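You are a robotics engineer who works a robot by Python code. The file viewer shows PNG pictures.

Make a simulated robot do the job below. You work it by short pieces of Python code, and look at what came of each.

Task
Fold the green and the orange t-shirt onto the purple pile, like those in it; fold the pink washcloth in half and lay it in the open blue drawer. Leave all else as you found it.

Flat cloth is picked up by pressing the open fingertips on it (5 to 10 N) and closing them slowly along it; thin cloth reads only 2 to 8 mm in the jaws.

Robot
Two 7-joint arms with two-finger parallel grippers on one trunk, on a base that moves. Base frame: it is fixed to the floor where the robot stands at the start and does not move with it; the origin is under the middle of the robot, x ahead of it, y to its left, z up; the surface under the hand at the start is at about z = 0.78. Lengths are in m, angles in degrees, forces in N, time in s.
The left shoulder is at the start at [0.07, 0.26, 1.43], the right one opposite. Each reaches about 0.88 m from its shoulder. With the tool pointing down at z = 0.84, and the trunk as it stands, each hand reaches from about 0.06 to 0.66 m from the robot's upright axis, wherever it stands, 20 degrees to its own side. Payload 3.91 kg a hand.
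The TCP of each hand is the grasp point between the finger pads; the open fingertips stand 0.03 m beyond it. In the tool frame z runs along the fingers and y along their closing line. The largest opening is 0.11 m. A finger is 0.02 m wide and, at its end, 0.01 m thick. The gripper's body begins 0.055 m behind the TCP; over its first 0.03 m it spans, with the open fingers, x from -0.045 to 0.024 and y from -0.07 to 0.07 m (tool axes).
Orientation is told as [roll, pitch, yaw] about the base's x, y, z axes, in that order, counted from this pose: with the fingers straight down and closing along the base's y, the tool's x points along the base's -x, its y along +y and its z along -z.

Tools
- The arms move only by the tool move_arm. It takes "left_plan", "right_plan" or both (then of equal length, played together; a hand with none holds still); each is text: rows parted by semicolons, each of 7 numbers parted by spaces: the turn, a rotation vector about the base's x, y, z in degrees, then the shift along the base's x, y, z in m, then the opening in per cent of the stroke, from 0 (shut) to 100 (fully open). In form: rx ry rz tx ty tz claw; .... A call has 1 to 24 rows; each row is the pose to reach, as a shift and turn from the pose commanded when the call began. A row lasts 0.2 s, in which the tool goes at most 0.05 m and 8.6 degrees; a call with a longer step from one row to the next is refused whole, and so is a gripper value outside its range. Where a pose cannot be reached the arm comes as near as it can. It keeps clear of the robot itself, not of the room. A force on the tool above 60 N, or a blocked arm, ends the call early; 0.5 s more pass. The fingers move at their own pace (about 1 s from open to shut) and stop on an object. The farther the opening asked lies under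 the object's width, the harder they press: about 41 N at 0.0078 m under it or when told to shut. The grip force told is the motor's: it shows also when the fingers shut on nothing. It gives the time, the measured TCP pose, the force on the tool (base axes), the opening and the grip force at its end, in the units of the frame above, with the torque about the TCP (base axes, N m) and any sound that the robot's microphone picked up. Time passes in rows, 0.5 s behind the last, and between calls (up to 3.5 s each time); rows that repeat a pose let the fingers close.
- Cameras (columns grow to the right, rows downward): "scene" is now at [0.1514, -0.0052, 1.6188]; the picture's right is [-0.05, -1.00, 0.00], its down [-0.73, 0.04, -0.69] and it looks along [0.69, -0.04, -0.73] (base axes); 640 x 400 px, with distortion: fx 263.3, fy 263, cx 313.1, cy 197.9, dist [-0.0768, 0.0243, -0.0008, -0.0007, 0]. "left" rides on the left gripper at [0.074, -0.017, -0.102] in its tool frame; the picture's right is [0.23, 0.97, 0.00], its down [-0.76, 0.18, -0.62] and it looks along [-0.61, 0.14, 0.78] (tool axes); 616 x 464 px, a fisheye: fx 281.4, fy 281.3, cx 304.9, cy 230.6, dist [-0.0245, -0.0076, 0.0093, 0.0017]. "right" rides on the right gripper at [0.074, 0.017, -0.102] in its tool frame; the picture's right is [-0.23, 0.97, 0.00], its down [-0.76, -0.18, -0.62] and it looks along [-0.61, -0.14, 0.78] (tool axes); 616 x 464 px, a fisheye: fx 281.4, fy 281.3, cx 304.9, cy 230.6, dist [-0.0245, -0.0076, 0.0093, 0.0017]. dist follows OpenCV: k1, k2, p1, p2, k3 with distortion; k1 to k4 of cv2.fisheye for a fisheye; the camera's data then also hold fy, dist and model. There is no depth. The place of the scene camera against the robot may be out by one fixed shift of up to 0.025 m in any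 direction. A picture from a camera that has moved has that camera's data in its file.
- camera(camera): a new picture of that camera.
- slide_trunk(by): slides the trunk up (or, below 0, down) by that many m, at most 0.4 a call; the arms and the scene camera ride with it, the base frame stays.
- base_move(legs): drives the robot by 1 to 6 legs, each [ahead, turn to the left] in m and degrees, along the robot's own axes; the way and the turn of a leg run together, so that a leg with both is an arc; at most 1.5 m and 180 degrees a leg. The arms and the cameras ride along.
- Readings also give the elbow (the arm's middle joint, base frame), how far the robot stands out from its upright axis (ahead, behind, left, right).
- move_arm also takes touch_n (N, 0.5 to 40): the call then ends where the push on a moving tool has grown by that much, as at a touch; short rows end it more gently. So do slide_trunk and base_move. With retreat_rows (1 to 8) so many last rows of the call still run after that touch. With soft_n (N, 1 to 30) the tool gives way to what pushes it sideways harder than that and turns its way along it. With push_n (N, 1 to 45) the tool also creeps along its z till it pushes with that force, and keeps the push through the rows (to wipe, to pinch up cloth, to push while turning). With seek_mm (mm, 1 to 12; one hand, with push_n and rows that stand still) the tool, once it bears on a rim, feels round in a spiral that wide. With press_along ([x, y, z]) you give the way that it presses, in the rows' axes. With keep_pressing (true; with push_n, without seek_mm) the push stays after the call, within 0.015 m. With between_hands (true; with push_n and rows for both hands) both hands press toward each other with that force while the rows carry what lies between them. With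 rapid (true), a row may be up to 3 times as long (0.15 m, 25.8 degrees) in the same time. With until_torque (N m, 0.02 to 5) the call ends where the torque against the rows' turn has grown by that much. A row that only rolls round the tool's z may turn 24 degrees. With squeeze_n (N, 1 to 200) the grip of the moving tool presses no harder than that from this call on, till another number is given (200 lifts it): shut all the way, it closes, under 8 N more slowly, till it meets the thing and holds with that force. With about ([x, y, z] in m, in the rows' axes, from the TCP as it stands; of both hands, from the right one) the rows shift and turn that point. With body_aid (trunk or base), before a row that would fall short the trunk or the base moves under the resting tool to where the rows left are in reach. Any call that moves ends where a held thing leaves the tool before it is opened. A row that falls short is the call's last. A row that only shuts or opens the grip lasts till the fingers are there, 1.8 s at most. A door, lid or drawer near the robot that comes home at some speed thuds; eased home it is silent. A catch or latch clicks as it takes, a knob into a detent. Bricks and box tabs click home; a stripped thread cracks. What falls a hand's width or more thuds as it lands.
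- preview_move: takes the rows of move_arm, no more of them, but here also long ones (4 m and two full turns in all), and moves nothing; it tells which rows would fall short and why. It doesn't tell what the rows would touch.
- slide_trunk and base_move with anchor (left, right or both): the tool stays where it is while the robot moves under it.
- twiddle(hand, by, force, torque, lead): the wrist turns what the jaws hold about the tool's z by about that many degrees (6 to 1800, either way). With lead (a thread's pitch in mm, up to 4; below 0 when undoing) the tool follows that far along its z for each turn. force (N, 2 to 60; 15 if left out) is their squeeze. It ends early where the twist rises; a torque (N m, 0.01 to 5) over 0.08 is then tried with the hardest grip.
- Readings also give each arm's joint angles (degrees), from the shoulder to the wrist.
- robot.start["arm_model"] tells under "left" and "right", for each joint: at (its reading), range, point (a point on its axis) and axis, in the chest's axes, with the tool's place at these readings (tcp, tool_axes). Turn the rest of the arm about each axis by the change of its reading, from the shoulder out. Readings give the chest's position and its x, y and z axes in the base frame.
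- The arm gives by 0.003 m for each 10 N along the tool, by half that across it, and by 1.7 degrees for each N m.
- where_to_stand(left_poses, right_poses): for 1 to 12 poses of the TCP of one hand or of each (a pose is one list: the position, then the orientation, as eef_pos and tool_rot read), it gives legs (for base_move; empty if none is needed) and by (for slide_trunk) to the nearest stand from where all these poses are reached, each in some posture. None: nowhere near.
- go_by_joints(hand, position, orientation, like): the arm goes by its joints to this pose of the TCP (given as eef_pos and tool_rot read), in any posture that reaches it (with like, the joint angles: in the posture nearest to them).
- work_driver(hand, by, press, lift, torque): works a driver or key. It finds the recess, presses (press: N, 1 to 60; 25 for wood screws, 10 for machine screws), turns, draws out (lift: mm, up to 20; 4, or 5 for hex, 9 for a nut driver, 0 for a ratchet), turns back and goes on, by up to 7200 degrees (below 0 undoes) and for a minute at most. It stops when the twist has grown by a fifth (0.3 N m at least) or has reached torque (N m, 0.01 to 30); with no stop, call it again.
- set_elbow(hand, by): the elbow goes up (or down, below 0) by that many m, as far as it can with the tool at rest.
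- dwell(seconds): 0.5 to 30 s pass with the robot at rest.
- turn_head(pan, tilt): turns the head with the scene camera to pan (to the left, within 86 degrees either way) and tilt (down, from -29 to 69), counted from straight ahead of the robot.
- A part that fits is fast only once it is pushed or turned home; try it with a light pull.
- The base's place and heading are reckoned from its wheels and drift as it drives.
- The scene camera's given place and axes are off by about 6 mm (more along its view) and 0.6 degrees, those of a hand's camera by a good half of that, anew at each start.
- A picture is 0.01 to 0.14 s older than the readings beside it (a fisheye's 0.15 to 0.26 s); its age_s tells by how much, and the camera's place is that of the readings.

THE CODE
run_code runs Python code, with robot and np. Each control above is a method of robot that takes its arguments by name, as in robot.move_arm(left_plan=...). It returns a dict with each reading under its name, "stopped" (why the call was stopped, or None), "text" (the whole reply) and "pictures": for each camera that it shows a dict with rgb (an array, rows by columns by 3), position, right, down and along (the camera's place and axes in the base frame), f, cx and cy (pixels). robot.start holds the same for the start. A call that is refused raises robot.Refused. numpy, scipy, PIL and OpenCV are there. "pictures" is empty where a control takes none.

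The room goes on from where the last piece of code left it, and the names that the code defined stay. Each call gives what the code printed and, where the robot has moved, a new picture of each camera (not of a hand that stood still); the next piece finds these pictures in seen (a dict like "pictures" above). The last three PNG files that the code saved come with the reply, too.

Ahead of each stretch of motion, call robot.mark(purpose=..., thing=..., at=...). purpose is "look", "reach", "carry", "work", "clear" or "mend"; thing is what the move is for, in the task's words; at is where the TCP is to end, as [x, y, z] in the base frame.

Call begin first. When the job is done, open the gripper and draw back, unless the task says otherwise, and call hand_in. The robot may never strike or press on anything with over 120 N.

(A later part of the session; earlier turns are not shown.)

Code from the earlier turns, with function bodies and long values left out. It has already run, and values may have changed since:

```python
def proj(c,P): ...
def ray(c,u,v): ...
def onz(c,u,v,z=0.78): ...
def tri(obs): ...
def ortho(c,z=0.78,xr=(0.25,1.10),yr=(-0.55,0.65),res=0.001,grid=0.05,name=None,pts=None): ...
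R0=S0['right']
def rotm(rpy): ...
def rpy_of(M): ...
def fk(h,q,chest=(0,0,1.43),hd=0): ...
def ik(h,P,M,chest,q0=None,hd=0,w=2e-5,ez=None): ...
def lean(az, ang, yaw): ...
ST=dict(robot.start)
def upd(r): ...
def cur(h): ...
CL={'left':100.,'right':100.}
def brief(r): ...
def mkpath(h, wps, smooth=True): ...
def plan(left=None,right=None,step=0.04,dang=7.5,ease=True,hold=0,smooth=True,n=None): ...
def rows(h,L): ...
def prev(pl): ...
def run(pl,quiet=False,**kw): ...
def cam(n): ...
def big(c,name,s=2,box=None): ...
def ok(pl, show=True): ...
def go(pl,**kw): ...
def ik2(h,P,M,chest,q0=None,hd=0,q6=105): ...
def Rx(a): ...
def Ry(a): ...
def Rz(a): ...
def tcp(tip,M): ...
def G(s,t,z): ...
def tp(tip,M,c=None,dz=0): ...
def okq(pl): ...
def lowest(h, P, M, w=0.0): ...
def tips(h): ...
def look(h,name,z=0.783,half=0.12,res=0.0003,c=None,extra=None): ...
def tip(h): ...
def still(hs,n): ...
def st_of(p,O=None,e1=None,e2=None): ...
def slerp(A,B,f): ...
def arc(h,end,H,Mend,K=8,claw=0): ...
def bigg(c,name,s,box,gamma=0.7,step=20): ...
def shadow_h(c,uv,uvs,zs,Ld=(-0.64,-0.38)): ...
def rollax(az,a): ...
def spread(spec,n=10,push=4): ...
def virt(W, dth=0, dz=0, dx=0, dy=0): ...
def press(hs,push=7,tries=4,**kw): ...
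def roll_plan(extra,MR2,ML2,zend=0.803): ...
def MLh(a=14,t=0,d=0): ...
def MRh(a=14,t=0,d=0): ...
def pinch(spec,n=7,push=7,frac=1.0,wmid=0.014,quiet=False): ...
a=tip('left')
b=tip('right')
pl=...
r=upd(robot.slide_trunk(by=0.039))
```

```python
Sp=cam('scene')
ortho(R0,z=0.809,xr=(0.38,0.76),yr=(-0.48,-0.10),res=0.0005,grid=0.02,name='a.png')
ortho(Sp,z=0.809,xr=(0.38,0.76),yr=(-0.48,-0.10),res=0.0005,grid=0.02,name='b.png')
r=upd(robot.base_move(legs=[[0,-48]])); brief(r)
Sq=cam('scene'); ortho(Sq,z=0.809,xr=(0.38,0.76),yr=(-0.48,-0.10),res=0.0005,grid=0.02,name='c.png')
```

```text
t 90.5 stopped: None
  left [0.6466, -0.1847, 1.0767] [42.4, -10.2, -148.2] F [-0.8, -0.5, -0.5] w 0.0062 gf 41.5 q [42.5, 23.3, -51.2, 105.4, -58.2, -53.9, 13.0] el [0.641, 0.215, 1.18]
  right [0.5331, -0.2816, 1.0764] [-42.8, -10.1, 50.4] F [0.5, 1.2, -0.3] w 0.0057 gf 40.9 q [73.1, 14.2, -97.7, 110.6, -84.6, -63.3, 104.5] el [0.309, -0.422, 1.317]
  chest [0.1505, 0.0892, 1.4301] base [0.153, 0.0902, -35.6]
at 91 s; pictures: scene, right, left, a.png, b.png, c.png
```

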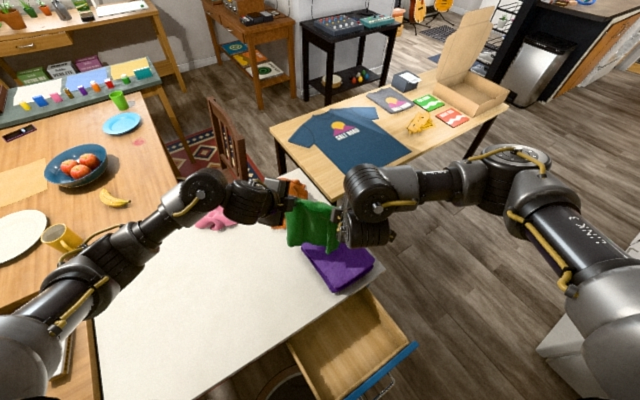

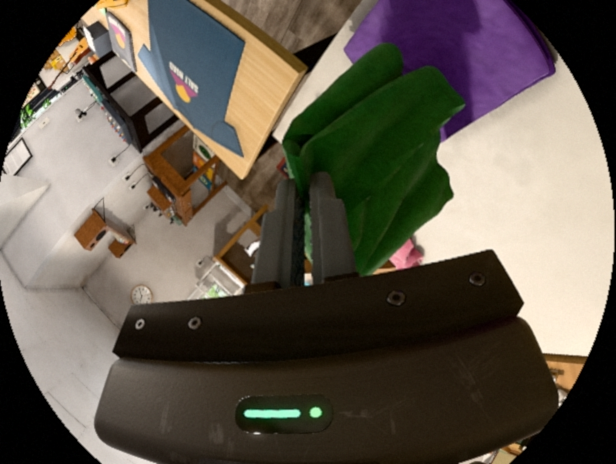

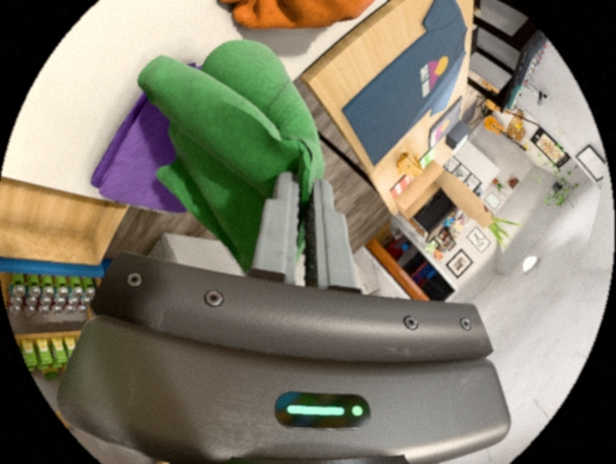

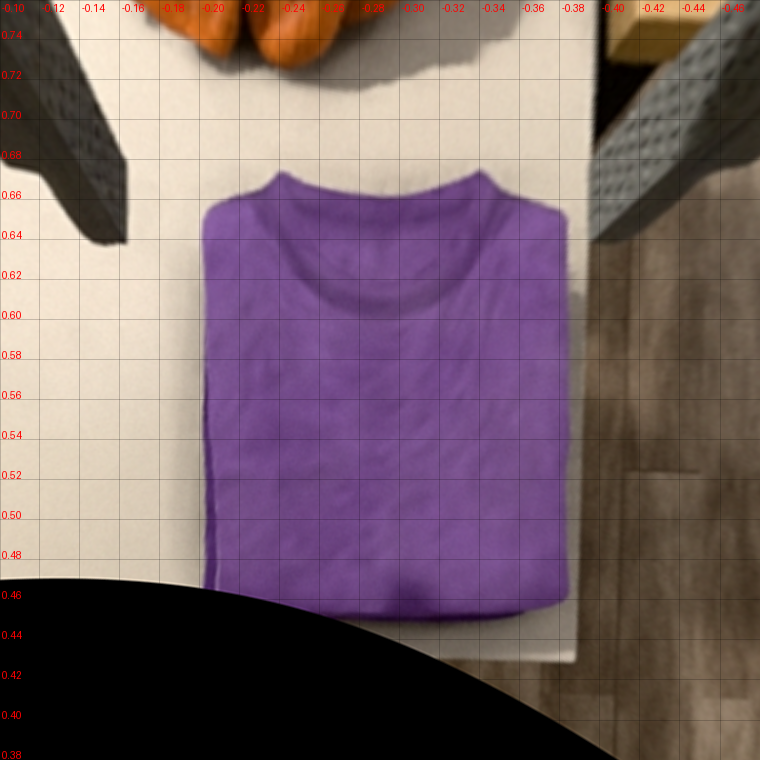

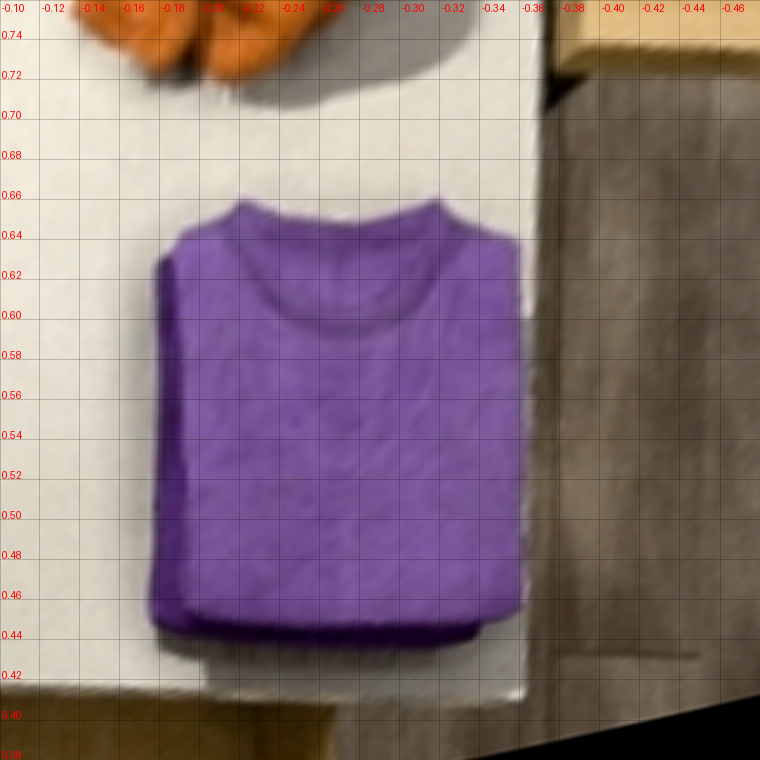

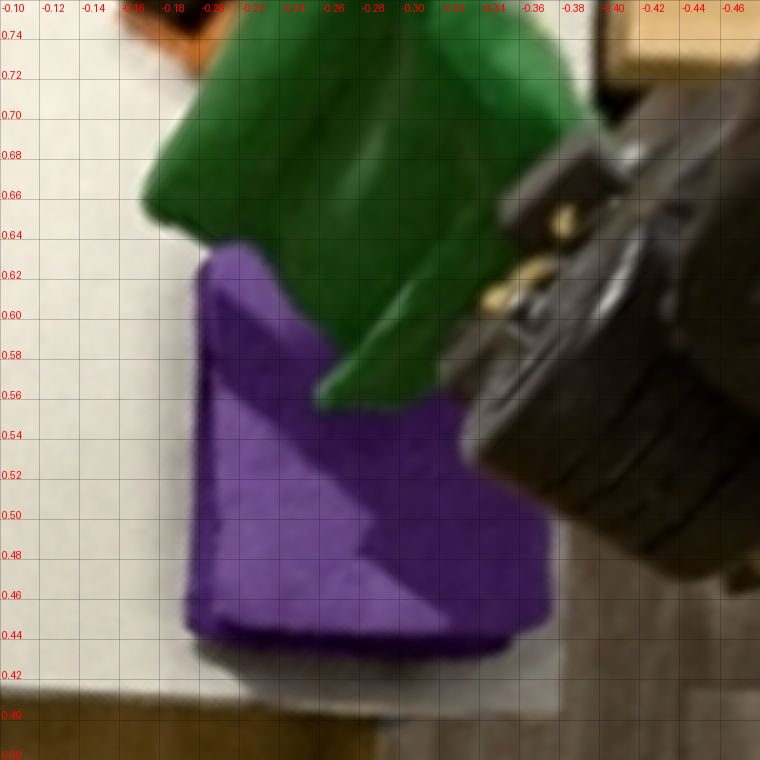

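```python
def pair(W,sep,a=14):
    # W: list of (mid tip xyz, tilt, yaw)
    Lw=[];Rw=[]
    for P,t,d in W:
        o=Rz(d)@np.array([0,sep/2,0])
        Lw.append(tp(np.array(P)+o,MLh(a,t,d),None)); Rw.append(tp(np.array(P)-o,MRh(a,t,d),None))
    return dict(left=Lw,right=Rw)
sep=np.linalg.norm(tip('left')-tip('right')); mid=(tip('left')+tip('right'))/2; print(sep,mid)
W=[(mid*(1-f)+f*np.array([0.668,-0.294,1.04]),42-4*f,-48.6*(1-f)) for f in(0.25,0.5,0.75,1)]
W2=[([0.665,-0.294,1.0],36,0),([0.61,-0.294,0.965],36,0),([0.55,-0.294,0.92],36,0),([0.50,-0.294,0.865],36,0),([0.478,-0.294,0.832],36,0)]
print(okq(plan(**pair(W+W2,sep),step=0.03,dang=6)))
print(okq(plan(**pair(W,sep),step=0.03,dang=6)))
```

```text
0.13499274993514887 [ 0.603 -0.248  1.055]
OK
OK
at 91 s; pictures: scene
```

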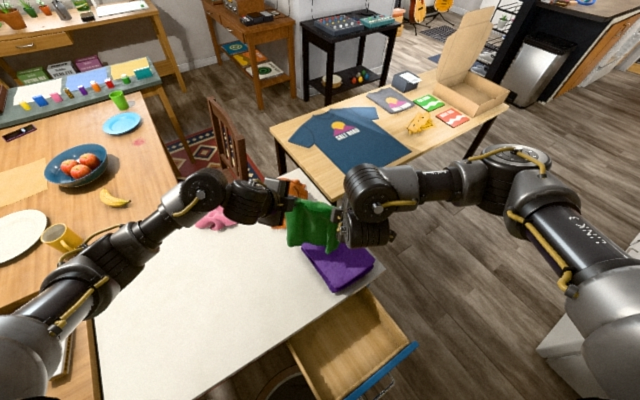

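```python
r=go(plan(**pair(W,sep),step=0.03,dang=6))
Lb=cam('left'); Rb=cam('right'); S=cam('scene')
bigg(Rb,'a.png',3,(200,0,616,300)); bigg(Lb,'b.png',3,(0,0,416,300)); bigg(S,'c.png',6,(260,150,430,310))
```

```text
t 93.8 stopped: None
  left [0.6501, -0.2189, 1.0626] [39.2, -10.8, -98.9] F [0.4, -0.1, -0.4] w 0.006 gf 40.8 q [39.0, 1.7, -45.3, 88.8, -57.5, -96.5, 40.4] el [0.56, 0.103, 1.15]
  right [0.6507, -0.3679, 1.0634] [-38.9, -11.0, 98.7] F [-0.5, 0.8, -0.7] w 0.0057 gf 41.0 q [78.7, 22.5, -104.4, 72.6, -29.2, 1.1, 8.9] el [0.274, -0.463, 1.353]
  > left joints allow a turn about the tool's z of: [230.0, -230.0]
  > right joints allow a turn about the tool's z of: [250.0, -210.0]
  chest [0.1509, 0.0897, 1.431] base [0.153, 0.0902, -35.6]
at 94 s; pictures: scene, right, left, a.png, b.png, c.png
```

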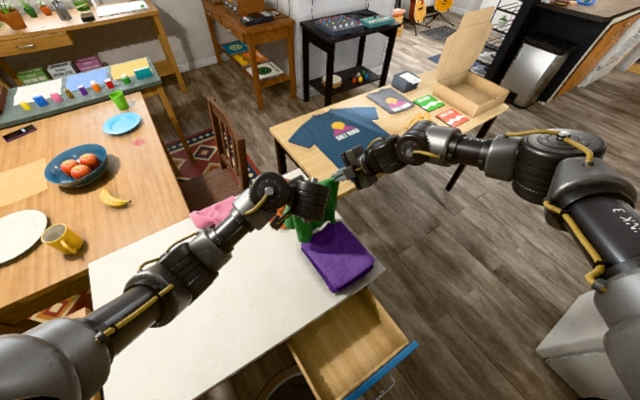

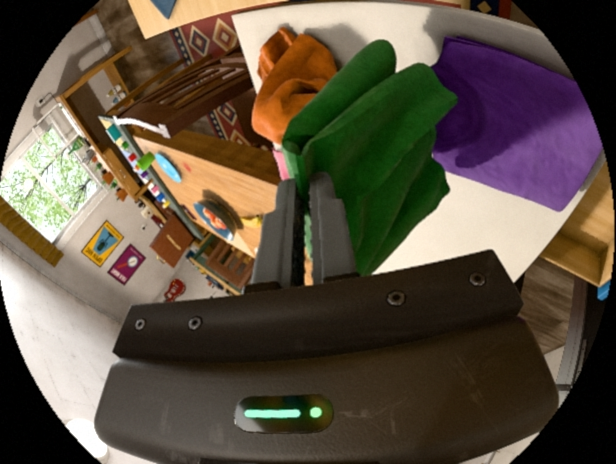

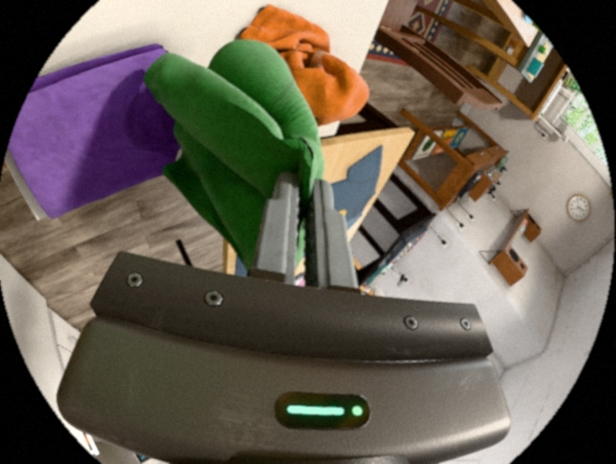

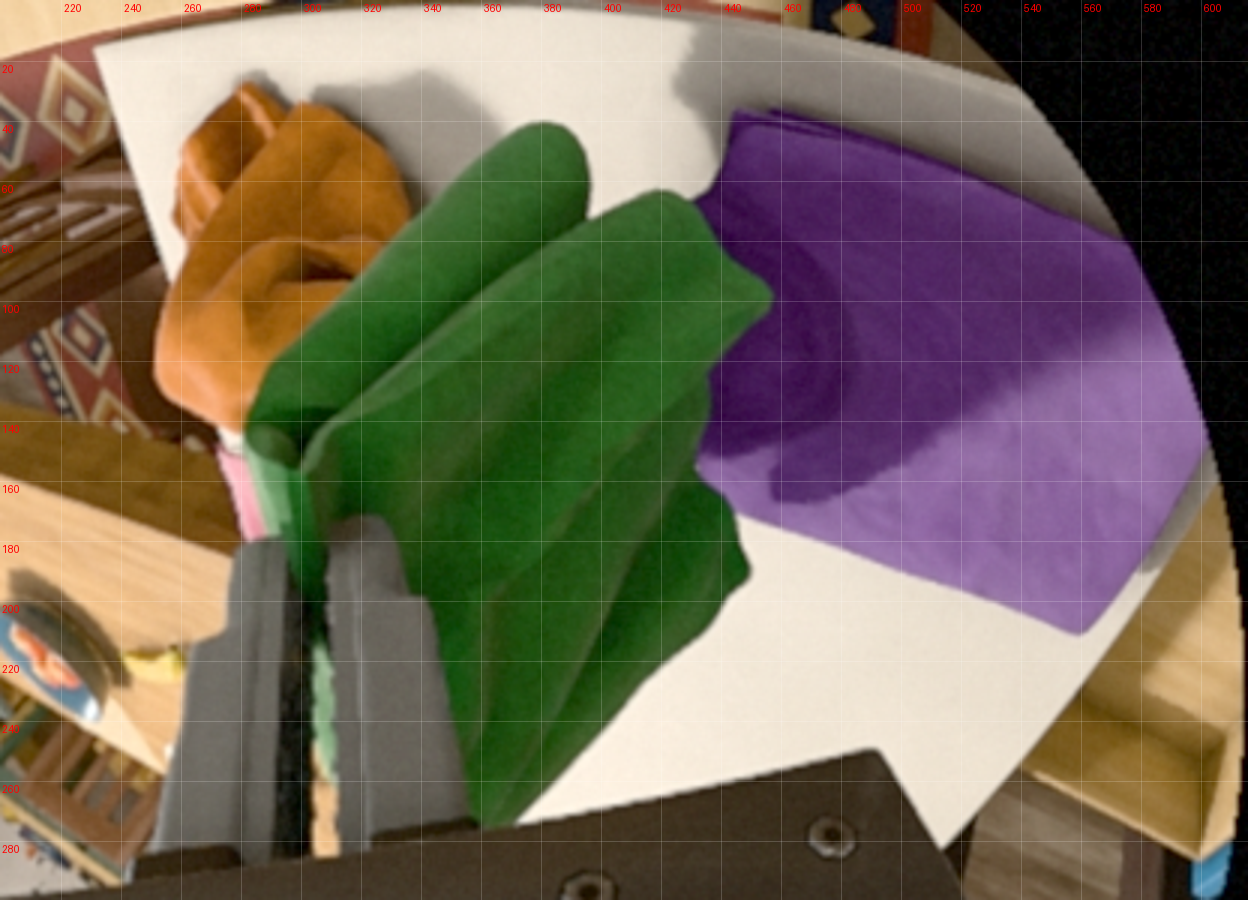

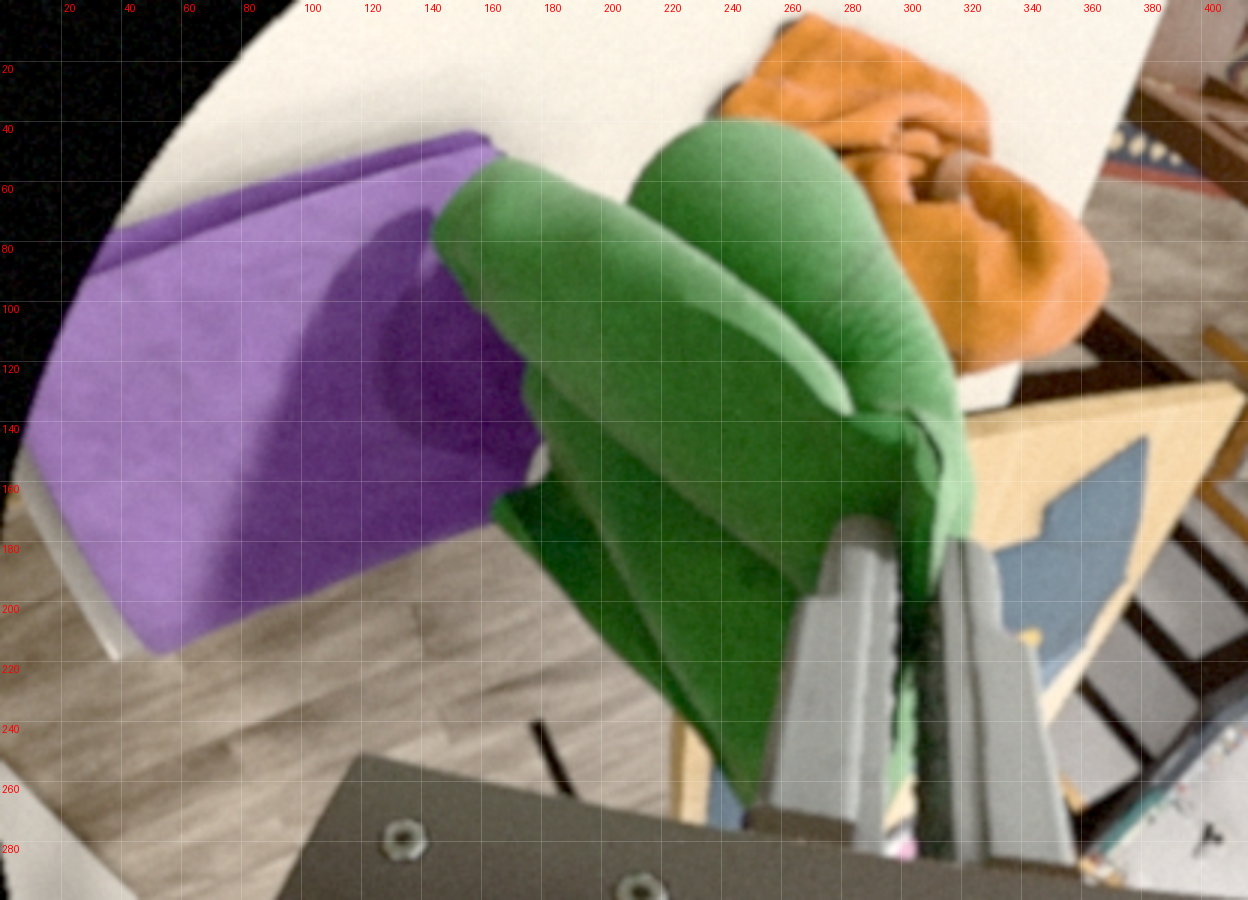

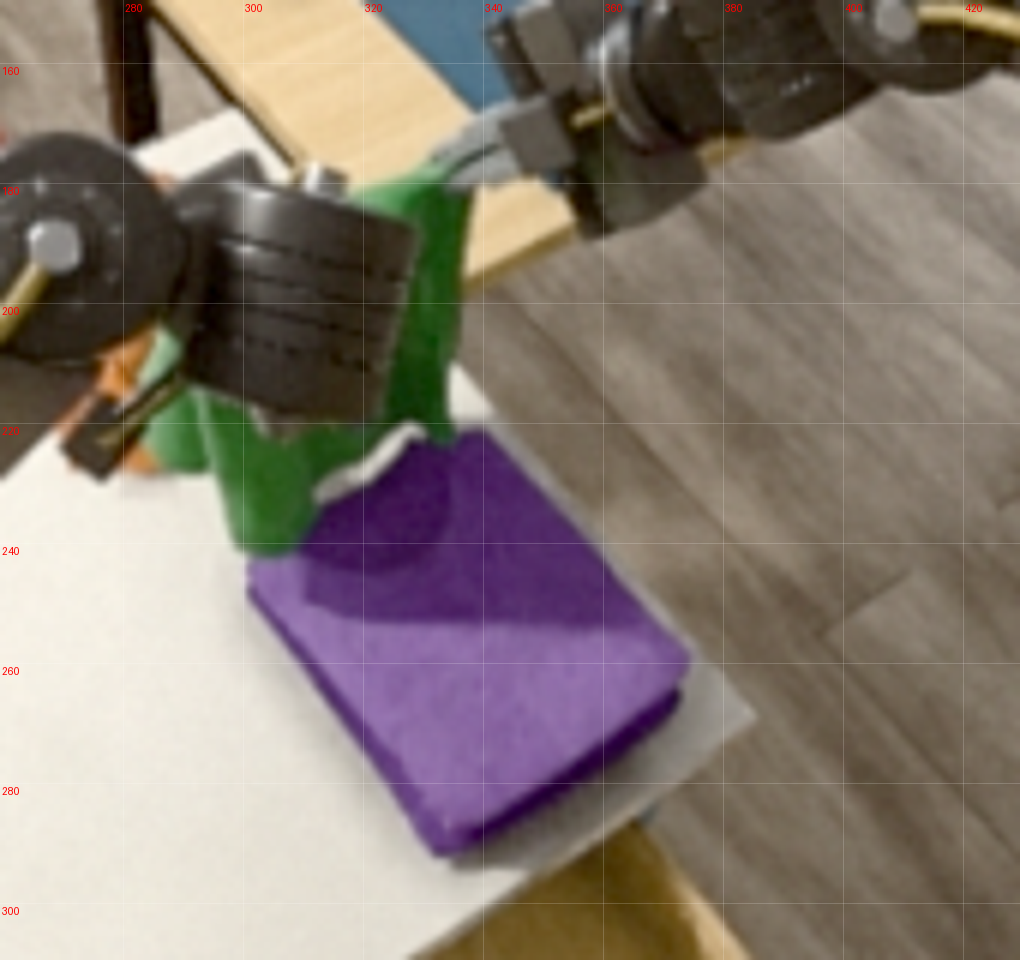

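```python
print('hem right pt',tri([(Rb,456,98),(Lb,164,171)]),tri([(Rb,456,98),(Lb,164,171),(S,333,224)])[0])
print('hem left pt',tri([(Rb,449,191),(Lb,144,77)]))
print('pile near-left',tri([(Rb,559,210),(S,334,287)]),onz(Rb,559,210,0.809))
print('pile near-right',tri([(Lb,52,217),(S,374,259)]),onz(Lb,52,217,0.809))
print('pile far-right',onz(Rb,444,40,0.807),'far-left',onz(Lb,162,47,0.807))
print('table corner',onz(Lb,38,219,0.78),onz(Rb,231,15,0.78))
for nm,c,uv in(('collar half L',Lb,(240,40)),('collar half R',Rb,(381,40)),('hem outer R',Rb,(420,63)),('hem outer L',Lb,(168,52))):
    print(nm,[onz(c,*uv,z) for z in(0.84,0.86,0.88)])
```

```text
hem right pt (array([ 0.621, -0.341,  0.863]), [array([-0.3, -0.1]), array([-0.3,  0.1])]) [ 0.62  -0.336  0.857]
hem left pt (array([ 0.613, -0.22 ,  0.866]), [array([0.3, 0.1]), array([ 0.3, -0.1])])
pile near-left (array([ 0.454, -0.209,  0.81 ]), [array([-1.1,  0.1]), array([0.5, 0.2])]) [ 0.452 -0.209  0.809]
pile near-right (array([ 0.452, -0.372,  0.821]), [array([-2.6, -2.7]), array([ 0.5, -1.5])]) [ 0.448 -0.389  0.809]
pile far-right [ 0.644 -0.383  0.807] far-left [ 0.64  -0.211  0.807]
table corner [ 0.411 -0.406  0.78 ] [ 0.985 -0.429  0.78 ]
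collar half L [array([ 0.717, -0.205,  0.84 ]), array([ 0.708, -0.199,  0.86 ]), array([ 0.698, -0.193,  0.88 ])]
collar half R [array([ 0.704, -0.383,  0.84 ]), array([ 0.696, -0.389,  0.86 ]), array([ 0.687, -0.395,  0.88 ])]
hem outer R [array([ 0.663, -0.362,  0.84 ]), array([ 0.658, -0.369,  0.86 ]), array([ 0.652, -0.377,  0.88 ])]
hem outer L [array([ 0.64 , -0.209,  0.84 ]), array([ 0.636, -0.202,  0.86 ]), array([ 0.632, -0.196,  0.88 ])]
at 94 s; pictures: none, as the robot has not moved
```

```python
W2=[([0.688,-0.297,1.012],37,0),([0.68,-0.297,0.988],36,0),([0.62,-0.297,0.968],36,0),([0.555,-0.297,0.93],36,0),([0.502,-0.297,0.877],37,0),([0.476,-0.297,0.84],38,0)]
r=go(plan(**pair(W2,sep),step=0.022,dang=6))
Lb=cam('left'); Rb=cam('right'); S=cam('scene')
bigg(S,'c.png',6,(260,170,430,330))
```

```text
t 98.9 stopped: None
  left [0.4584, -0.2224, 0.8632] [38.6, -11.3, -98.5] F [0.3, -0.7, 0.0] w 0.006 gf 41.0 q [40.0, -9.2, -99.6, 65.6, -27.9, -82.1, 64.7] el [0.496, 0.051, 1.144]
  right [0.4575, -0.3717, 0.8625] [-38.8, -11.0, 98.8] F [0.1, 0.8, 0.2] w 0.0057 gf 41.1 q [55.7, 36.9, -112.9, 79.2, -3.9, -3.4, -8.5] el [0.146, -0.478, 1.24]
  > left joints allow a turn about the tool's z of: [70.0, -150.0]
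  > right joints allow a turn about the tool's z of: [280.0, -180.0]
  chest [0.1507, 0.0897, 1.43] base [0.153, 0.0902, -35.6]
at 99 s; pictures: scene, right, left, c.png
```

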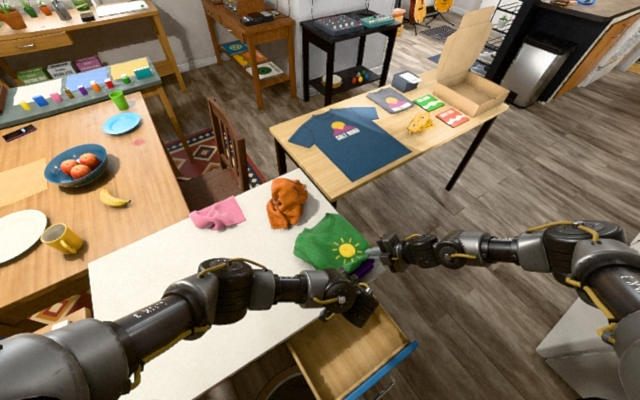

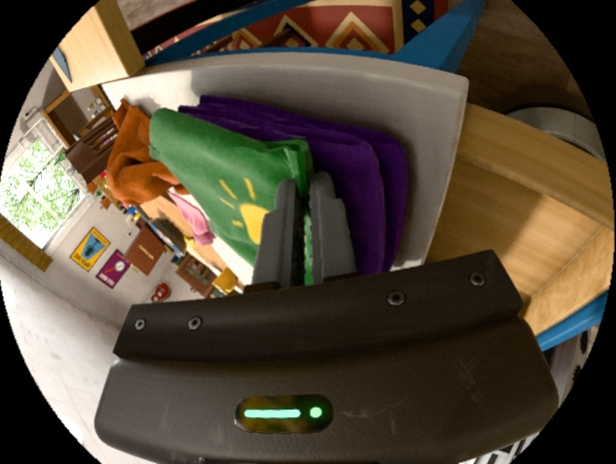

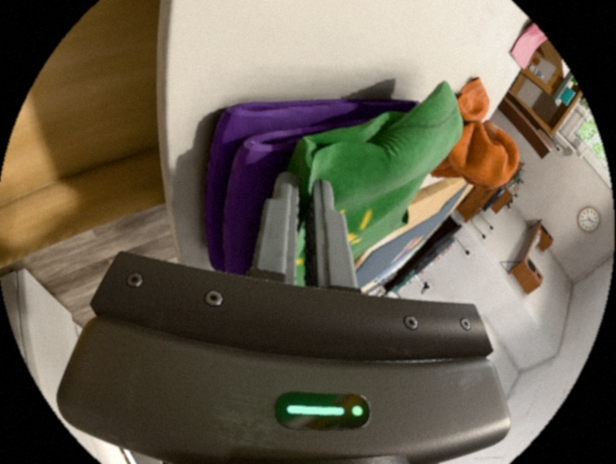

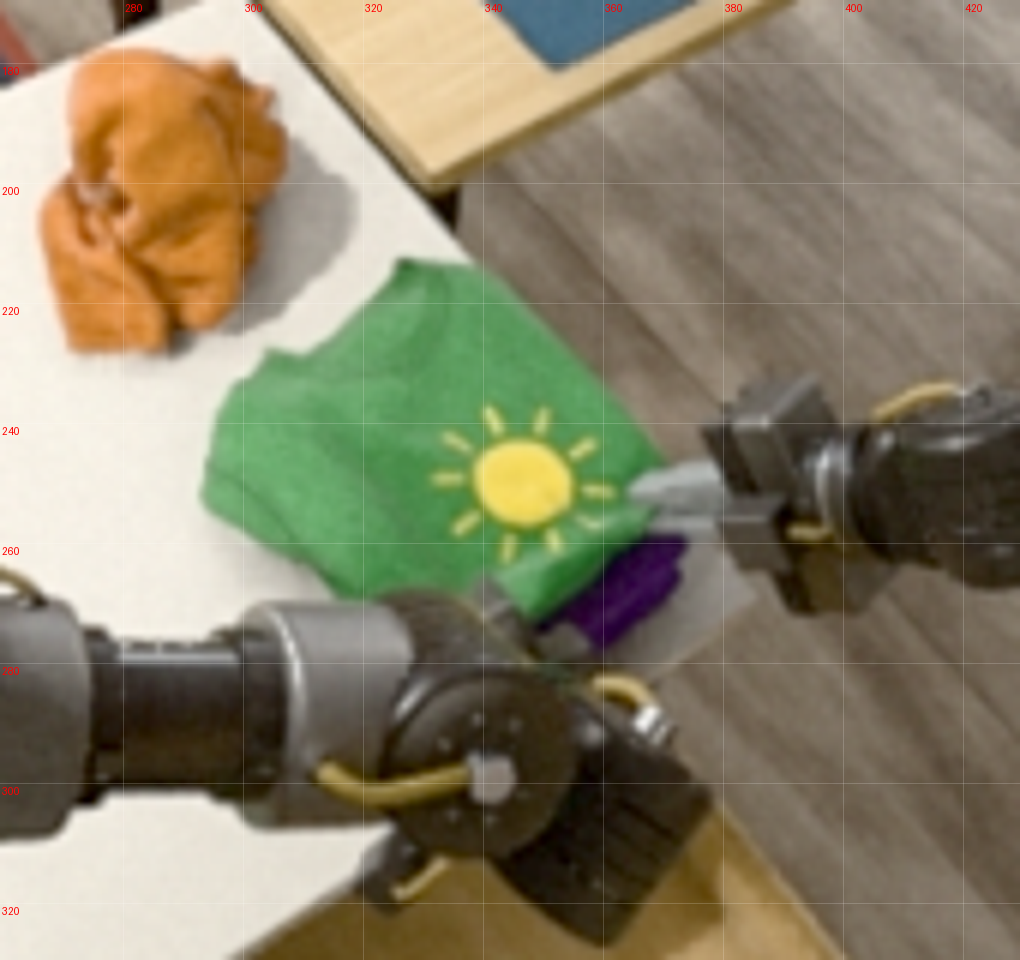

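```python
Lb=cam('left'); Rb=cam('right'); S=cam('scene')
ortho(S,z=0.828,xr=(0.38,0.76),yr=(-0.48,-0.10),res=0.0005,grid=0.02,name='a.png')
bigg(Lb,'b.png',4,(190,60,490,300)); bigg(Rb,'c.png',4,(130,70,430,300))
print(tip('left'),tip('right'))
```

```text
[ 0.476 -0.23   0.84 ] [ 0.475 -0.364  0.84 ]
at 103 s; pictures: a.png, b.png, c.png
```

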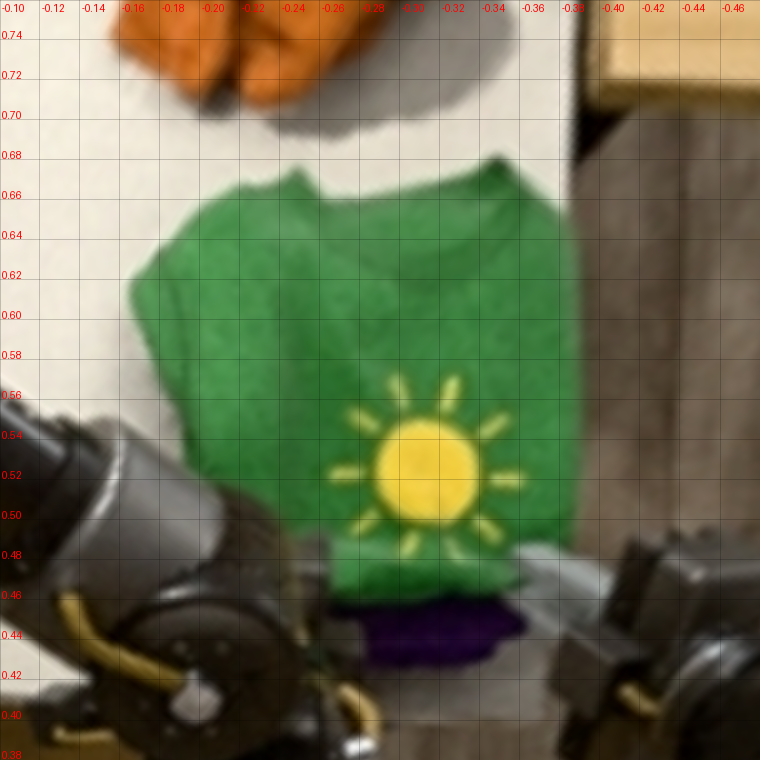

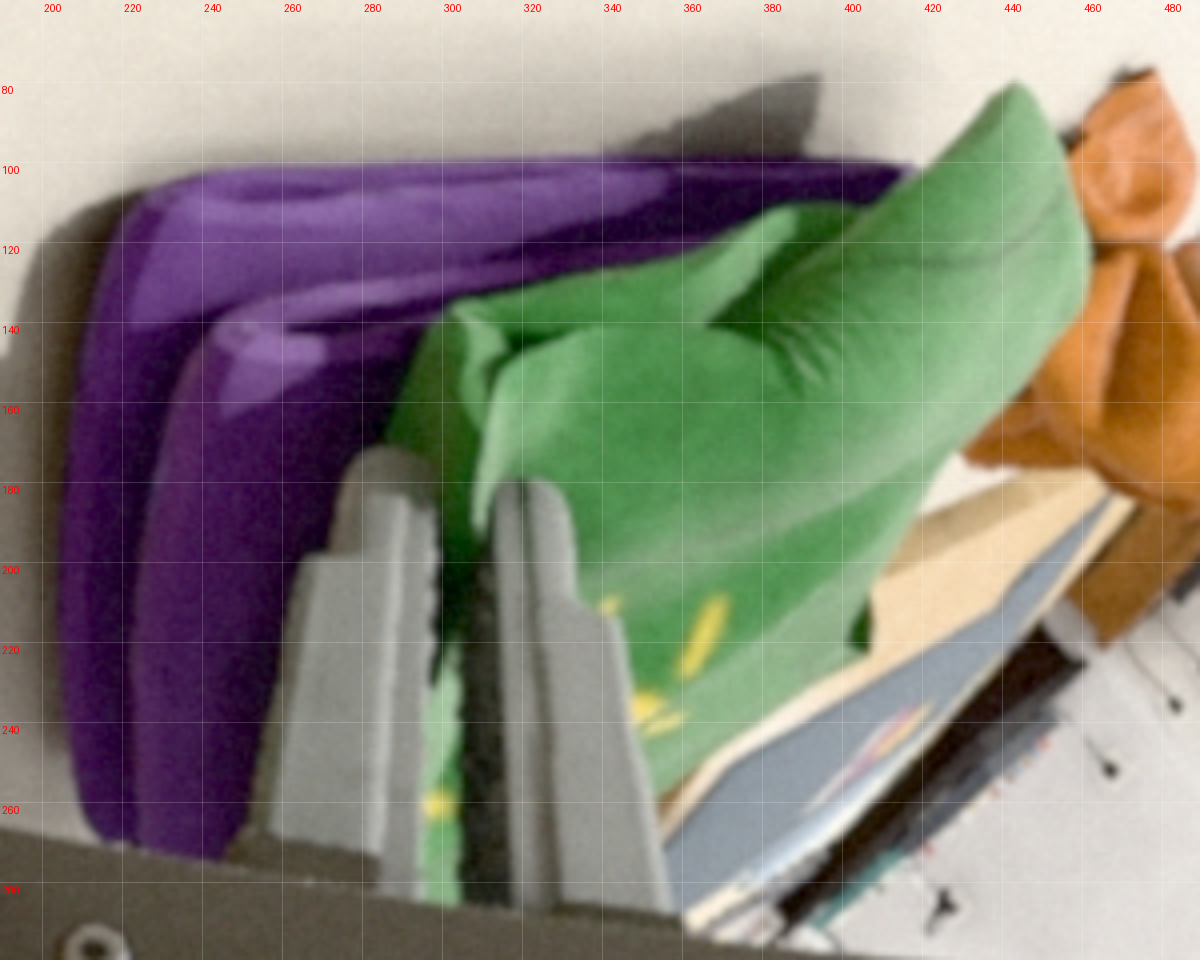

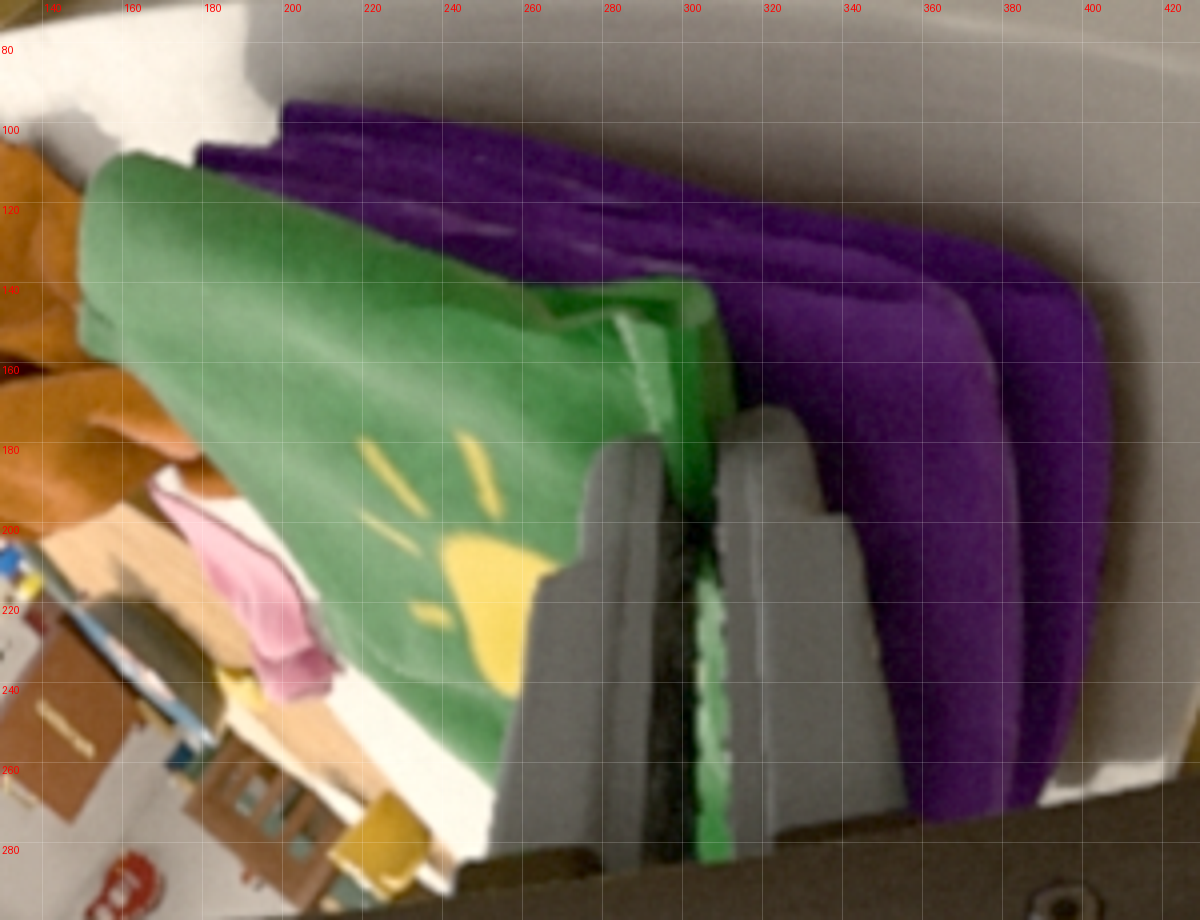

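```python
W3=[([0.469,-0.297,0.834],40,0)]
robot.mark(purpose="clear",thing="green t-shirt",at=tcp([0.44,-0.375,0.89],MRh(14,35)).tolist())
a=np.array([0.469,-0.2295,0.834]); b=np.array([0.469,-0.3645,0.834])
pl=plan(left=[tp(a,MLh(14,40),0),tp(a+[-0.002,0,0.006],MLh(14,40),24),tp(a+[-0.012,0.006,0.022],MLh(14,40),26),tp(a+[-0.025,0.015,0.06],MLh(14,35),28)],
        right=[tp(b,MRh(14,40),0),tp(b+[-0.002,0,0.006],MRh(14,40),24),tp(b+[-0.012,-0.006,0.022],MRh(14,40),26),tp(b+[-0.025,-0.015,0.06],MRh(14,35),28)],step=0.009,dang=5)
print(okq(pl))
r=go(pl)
Lb=cam('left'); Rb=cam('right'); S=cam('scene')
ortho(S,z=0.828,xr=(0.38,0.76),yr=(-0.48,-0.10),res=0.0005,grid=0.02,name='a.png')
bigg(Lb,'b.png',4,(190,40,490,280)); bigg(Rb,'c.png',4,(130,40,430,280))
```

```text
OK
t 105.4 stopped: None
  left [0.4274, -0.2069, 0.918] [35.8, -11.3, -98.2] F [-0.2, 0.1, -0.8] w 0.0291 gf 0.0 q [34.5, -5.6, -87.4, 81.4, -32.8, -95.1, 59.1] el [0.492, 0.082, 1.124]
  right [0.4272, -0.3876, 0.9174] [-36.1, -11.3, 98.0] F [-0.6, -0.2, -0.5] w 0.0312 gf 0.0 q [62.6, 45.0, -114.0, 92.1, -10.1, -7.1, -5.7] el [0.115, -0.509, 1.287]
  > left joints allow a turn about the tool's z of: [90.0, -190.0]
  > right joints allow a turn about the tool's z of: [200.0, -180.0]
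  chest [0.1505, 0.0895, 1.4308] base [0.153, 0.0902, -35.6]
at 105 s; pictures: scene, right, left, a.png, b.png, c.png
```

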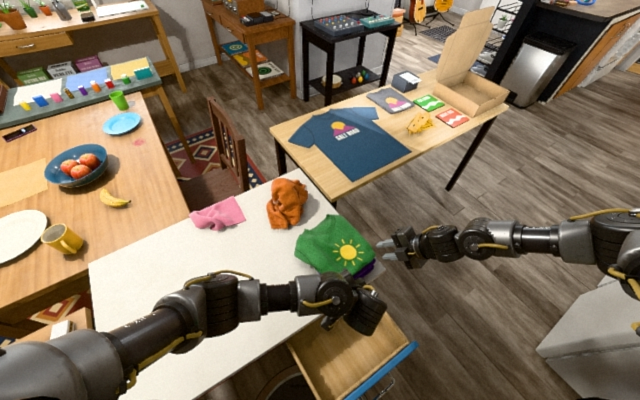

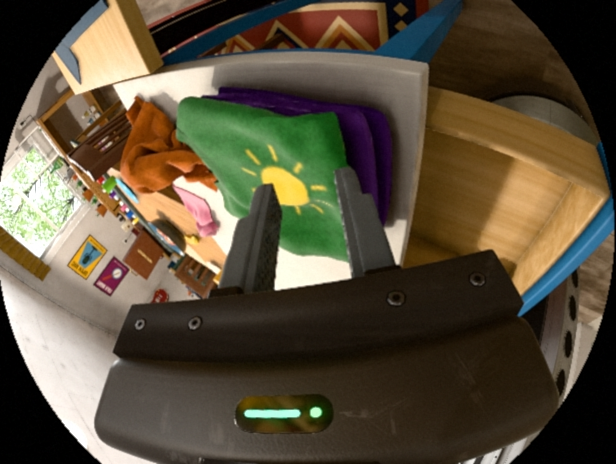

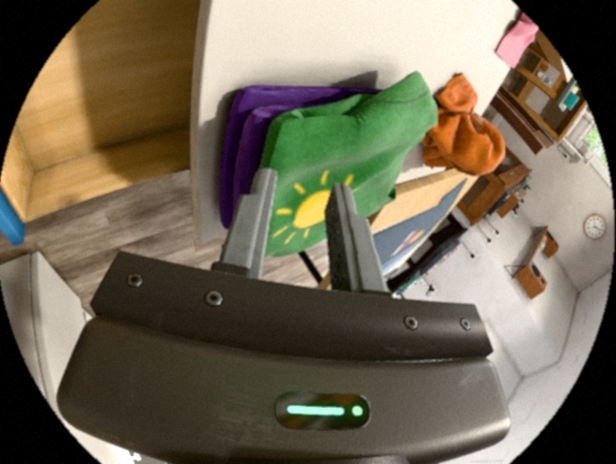

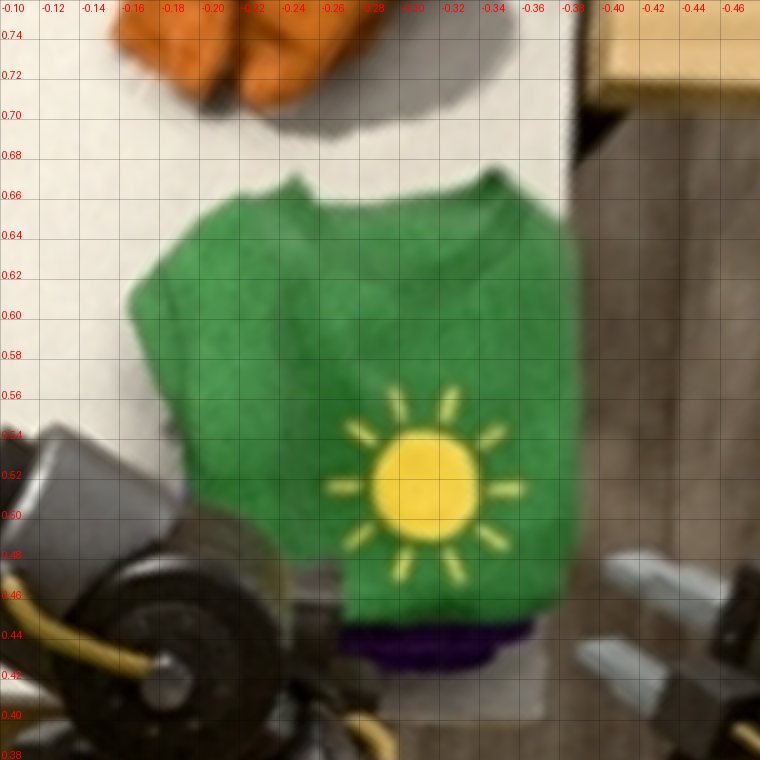

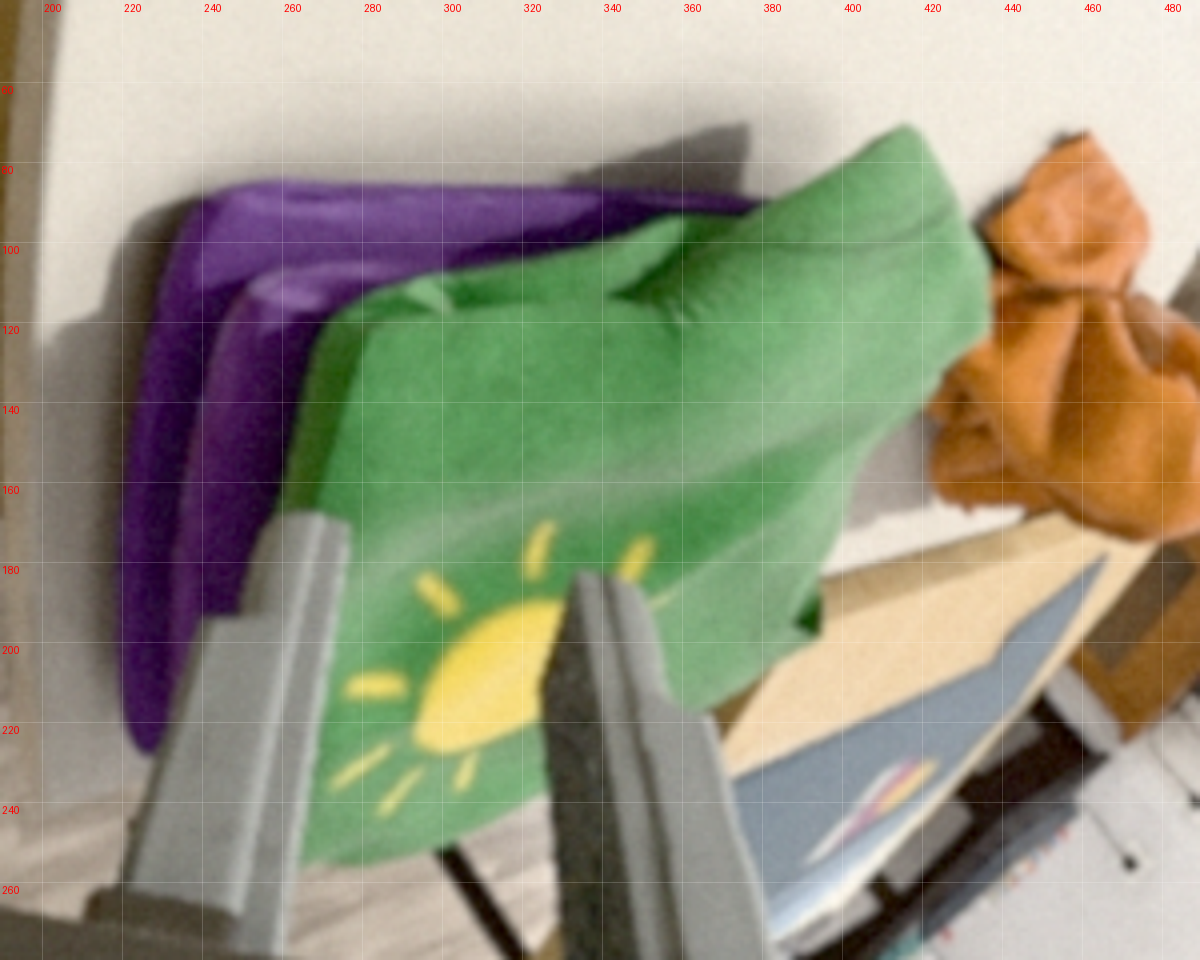

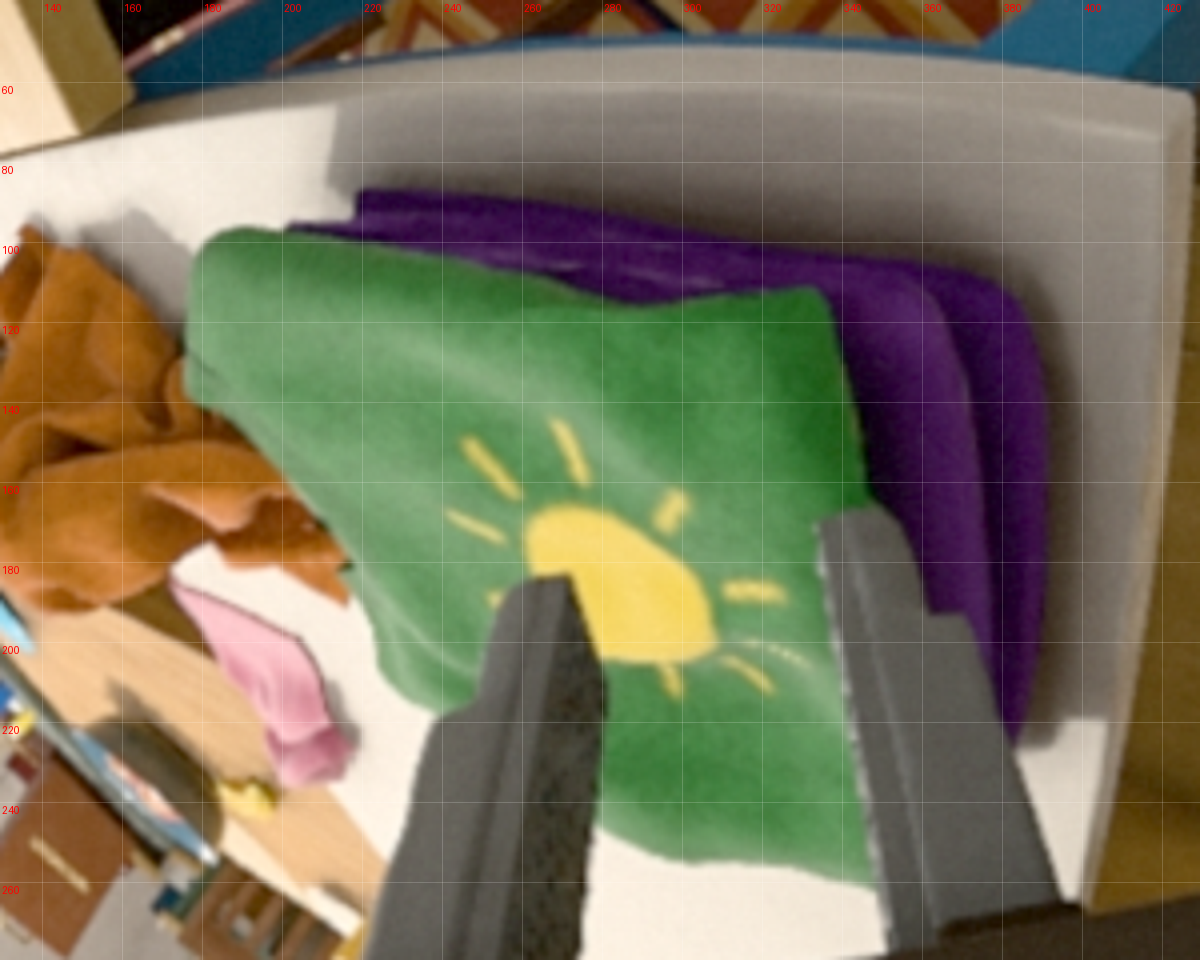

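```python
uv=proj(S,[0.608,-0.163,0.828]); print(tri([(Lb,416,71),(S,*uv)]))
La=Lb
robot.mark(purpose="mend",thing="green t-shirt, tuck the left shoulder under",at=[0.63,-0.21,0.86])
M=MLh(22,8)
pl=plan(left=[tp([0.53,-0.185,0.90],MLh(18,22),28),tp([0.615,-0.175,0.885],M,28)])
r=go(pl)
Lb=cam('left'); S=cam('scene')
bigg(Lb,'a.png',3,(80,0,520,300)); ortho(Lb,z=0.825,xr=(0.38,0.76),yr=(-0.48,-0.10),res=0.0005,grid=0.02,name='b.png',pts=tips('left'))
```

```text
(array([ 0.613, -0.169,  0.817]), [array([ 1.1, -2.7]), array([ 0.9, -0.4])])
t 107.0 stopped: None
  left [0.6105, -0.1637, 0.9131] [8.5, -21.7, -93.4] F [0.2, 0.4, -0.2] w 0.0291 gf 0.1 q [30.9, 13.1, -46.6, 82.2, -56.0, -57.4, 46.9] el [0.567, 0.19, 1.12]
  right [0.4269, -0.3877, 0.918] [-36.1, -11.3, 98.0] F [-0.3, -0.3, -0.5] w 0.0312 gf 0.0 q [62.8, 45.1, -114.0, 92.3, -10.2, -7.2, -5.6] el [0.1141, -0.509, 1.288]
  > left joints allow a turn about the tool's z of: [290.0, -150.0]
  chest [0.1501, 0.0892, 1.4298] base [0.153, 0.0902, -35.6]
at 107 s; pictures: scene, left, a.png, b.png
```

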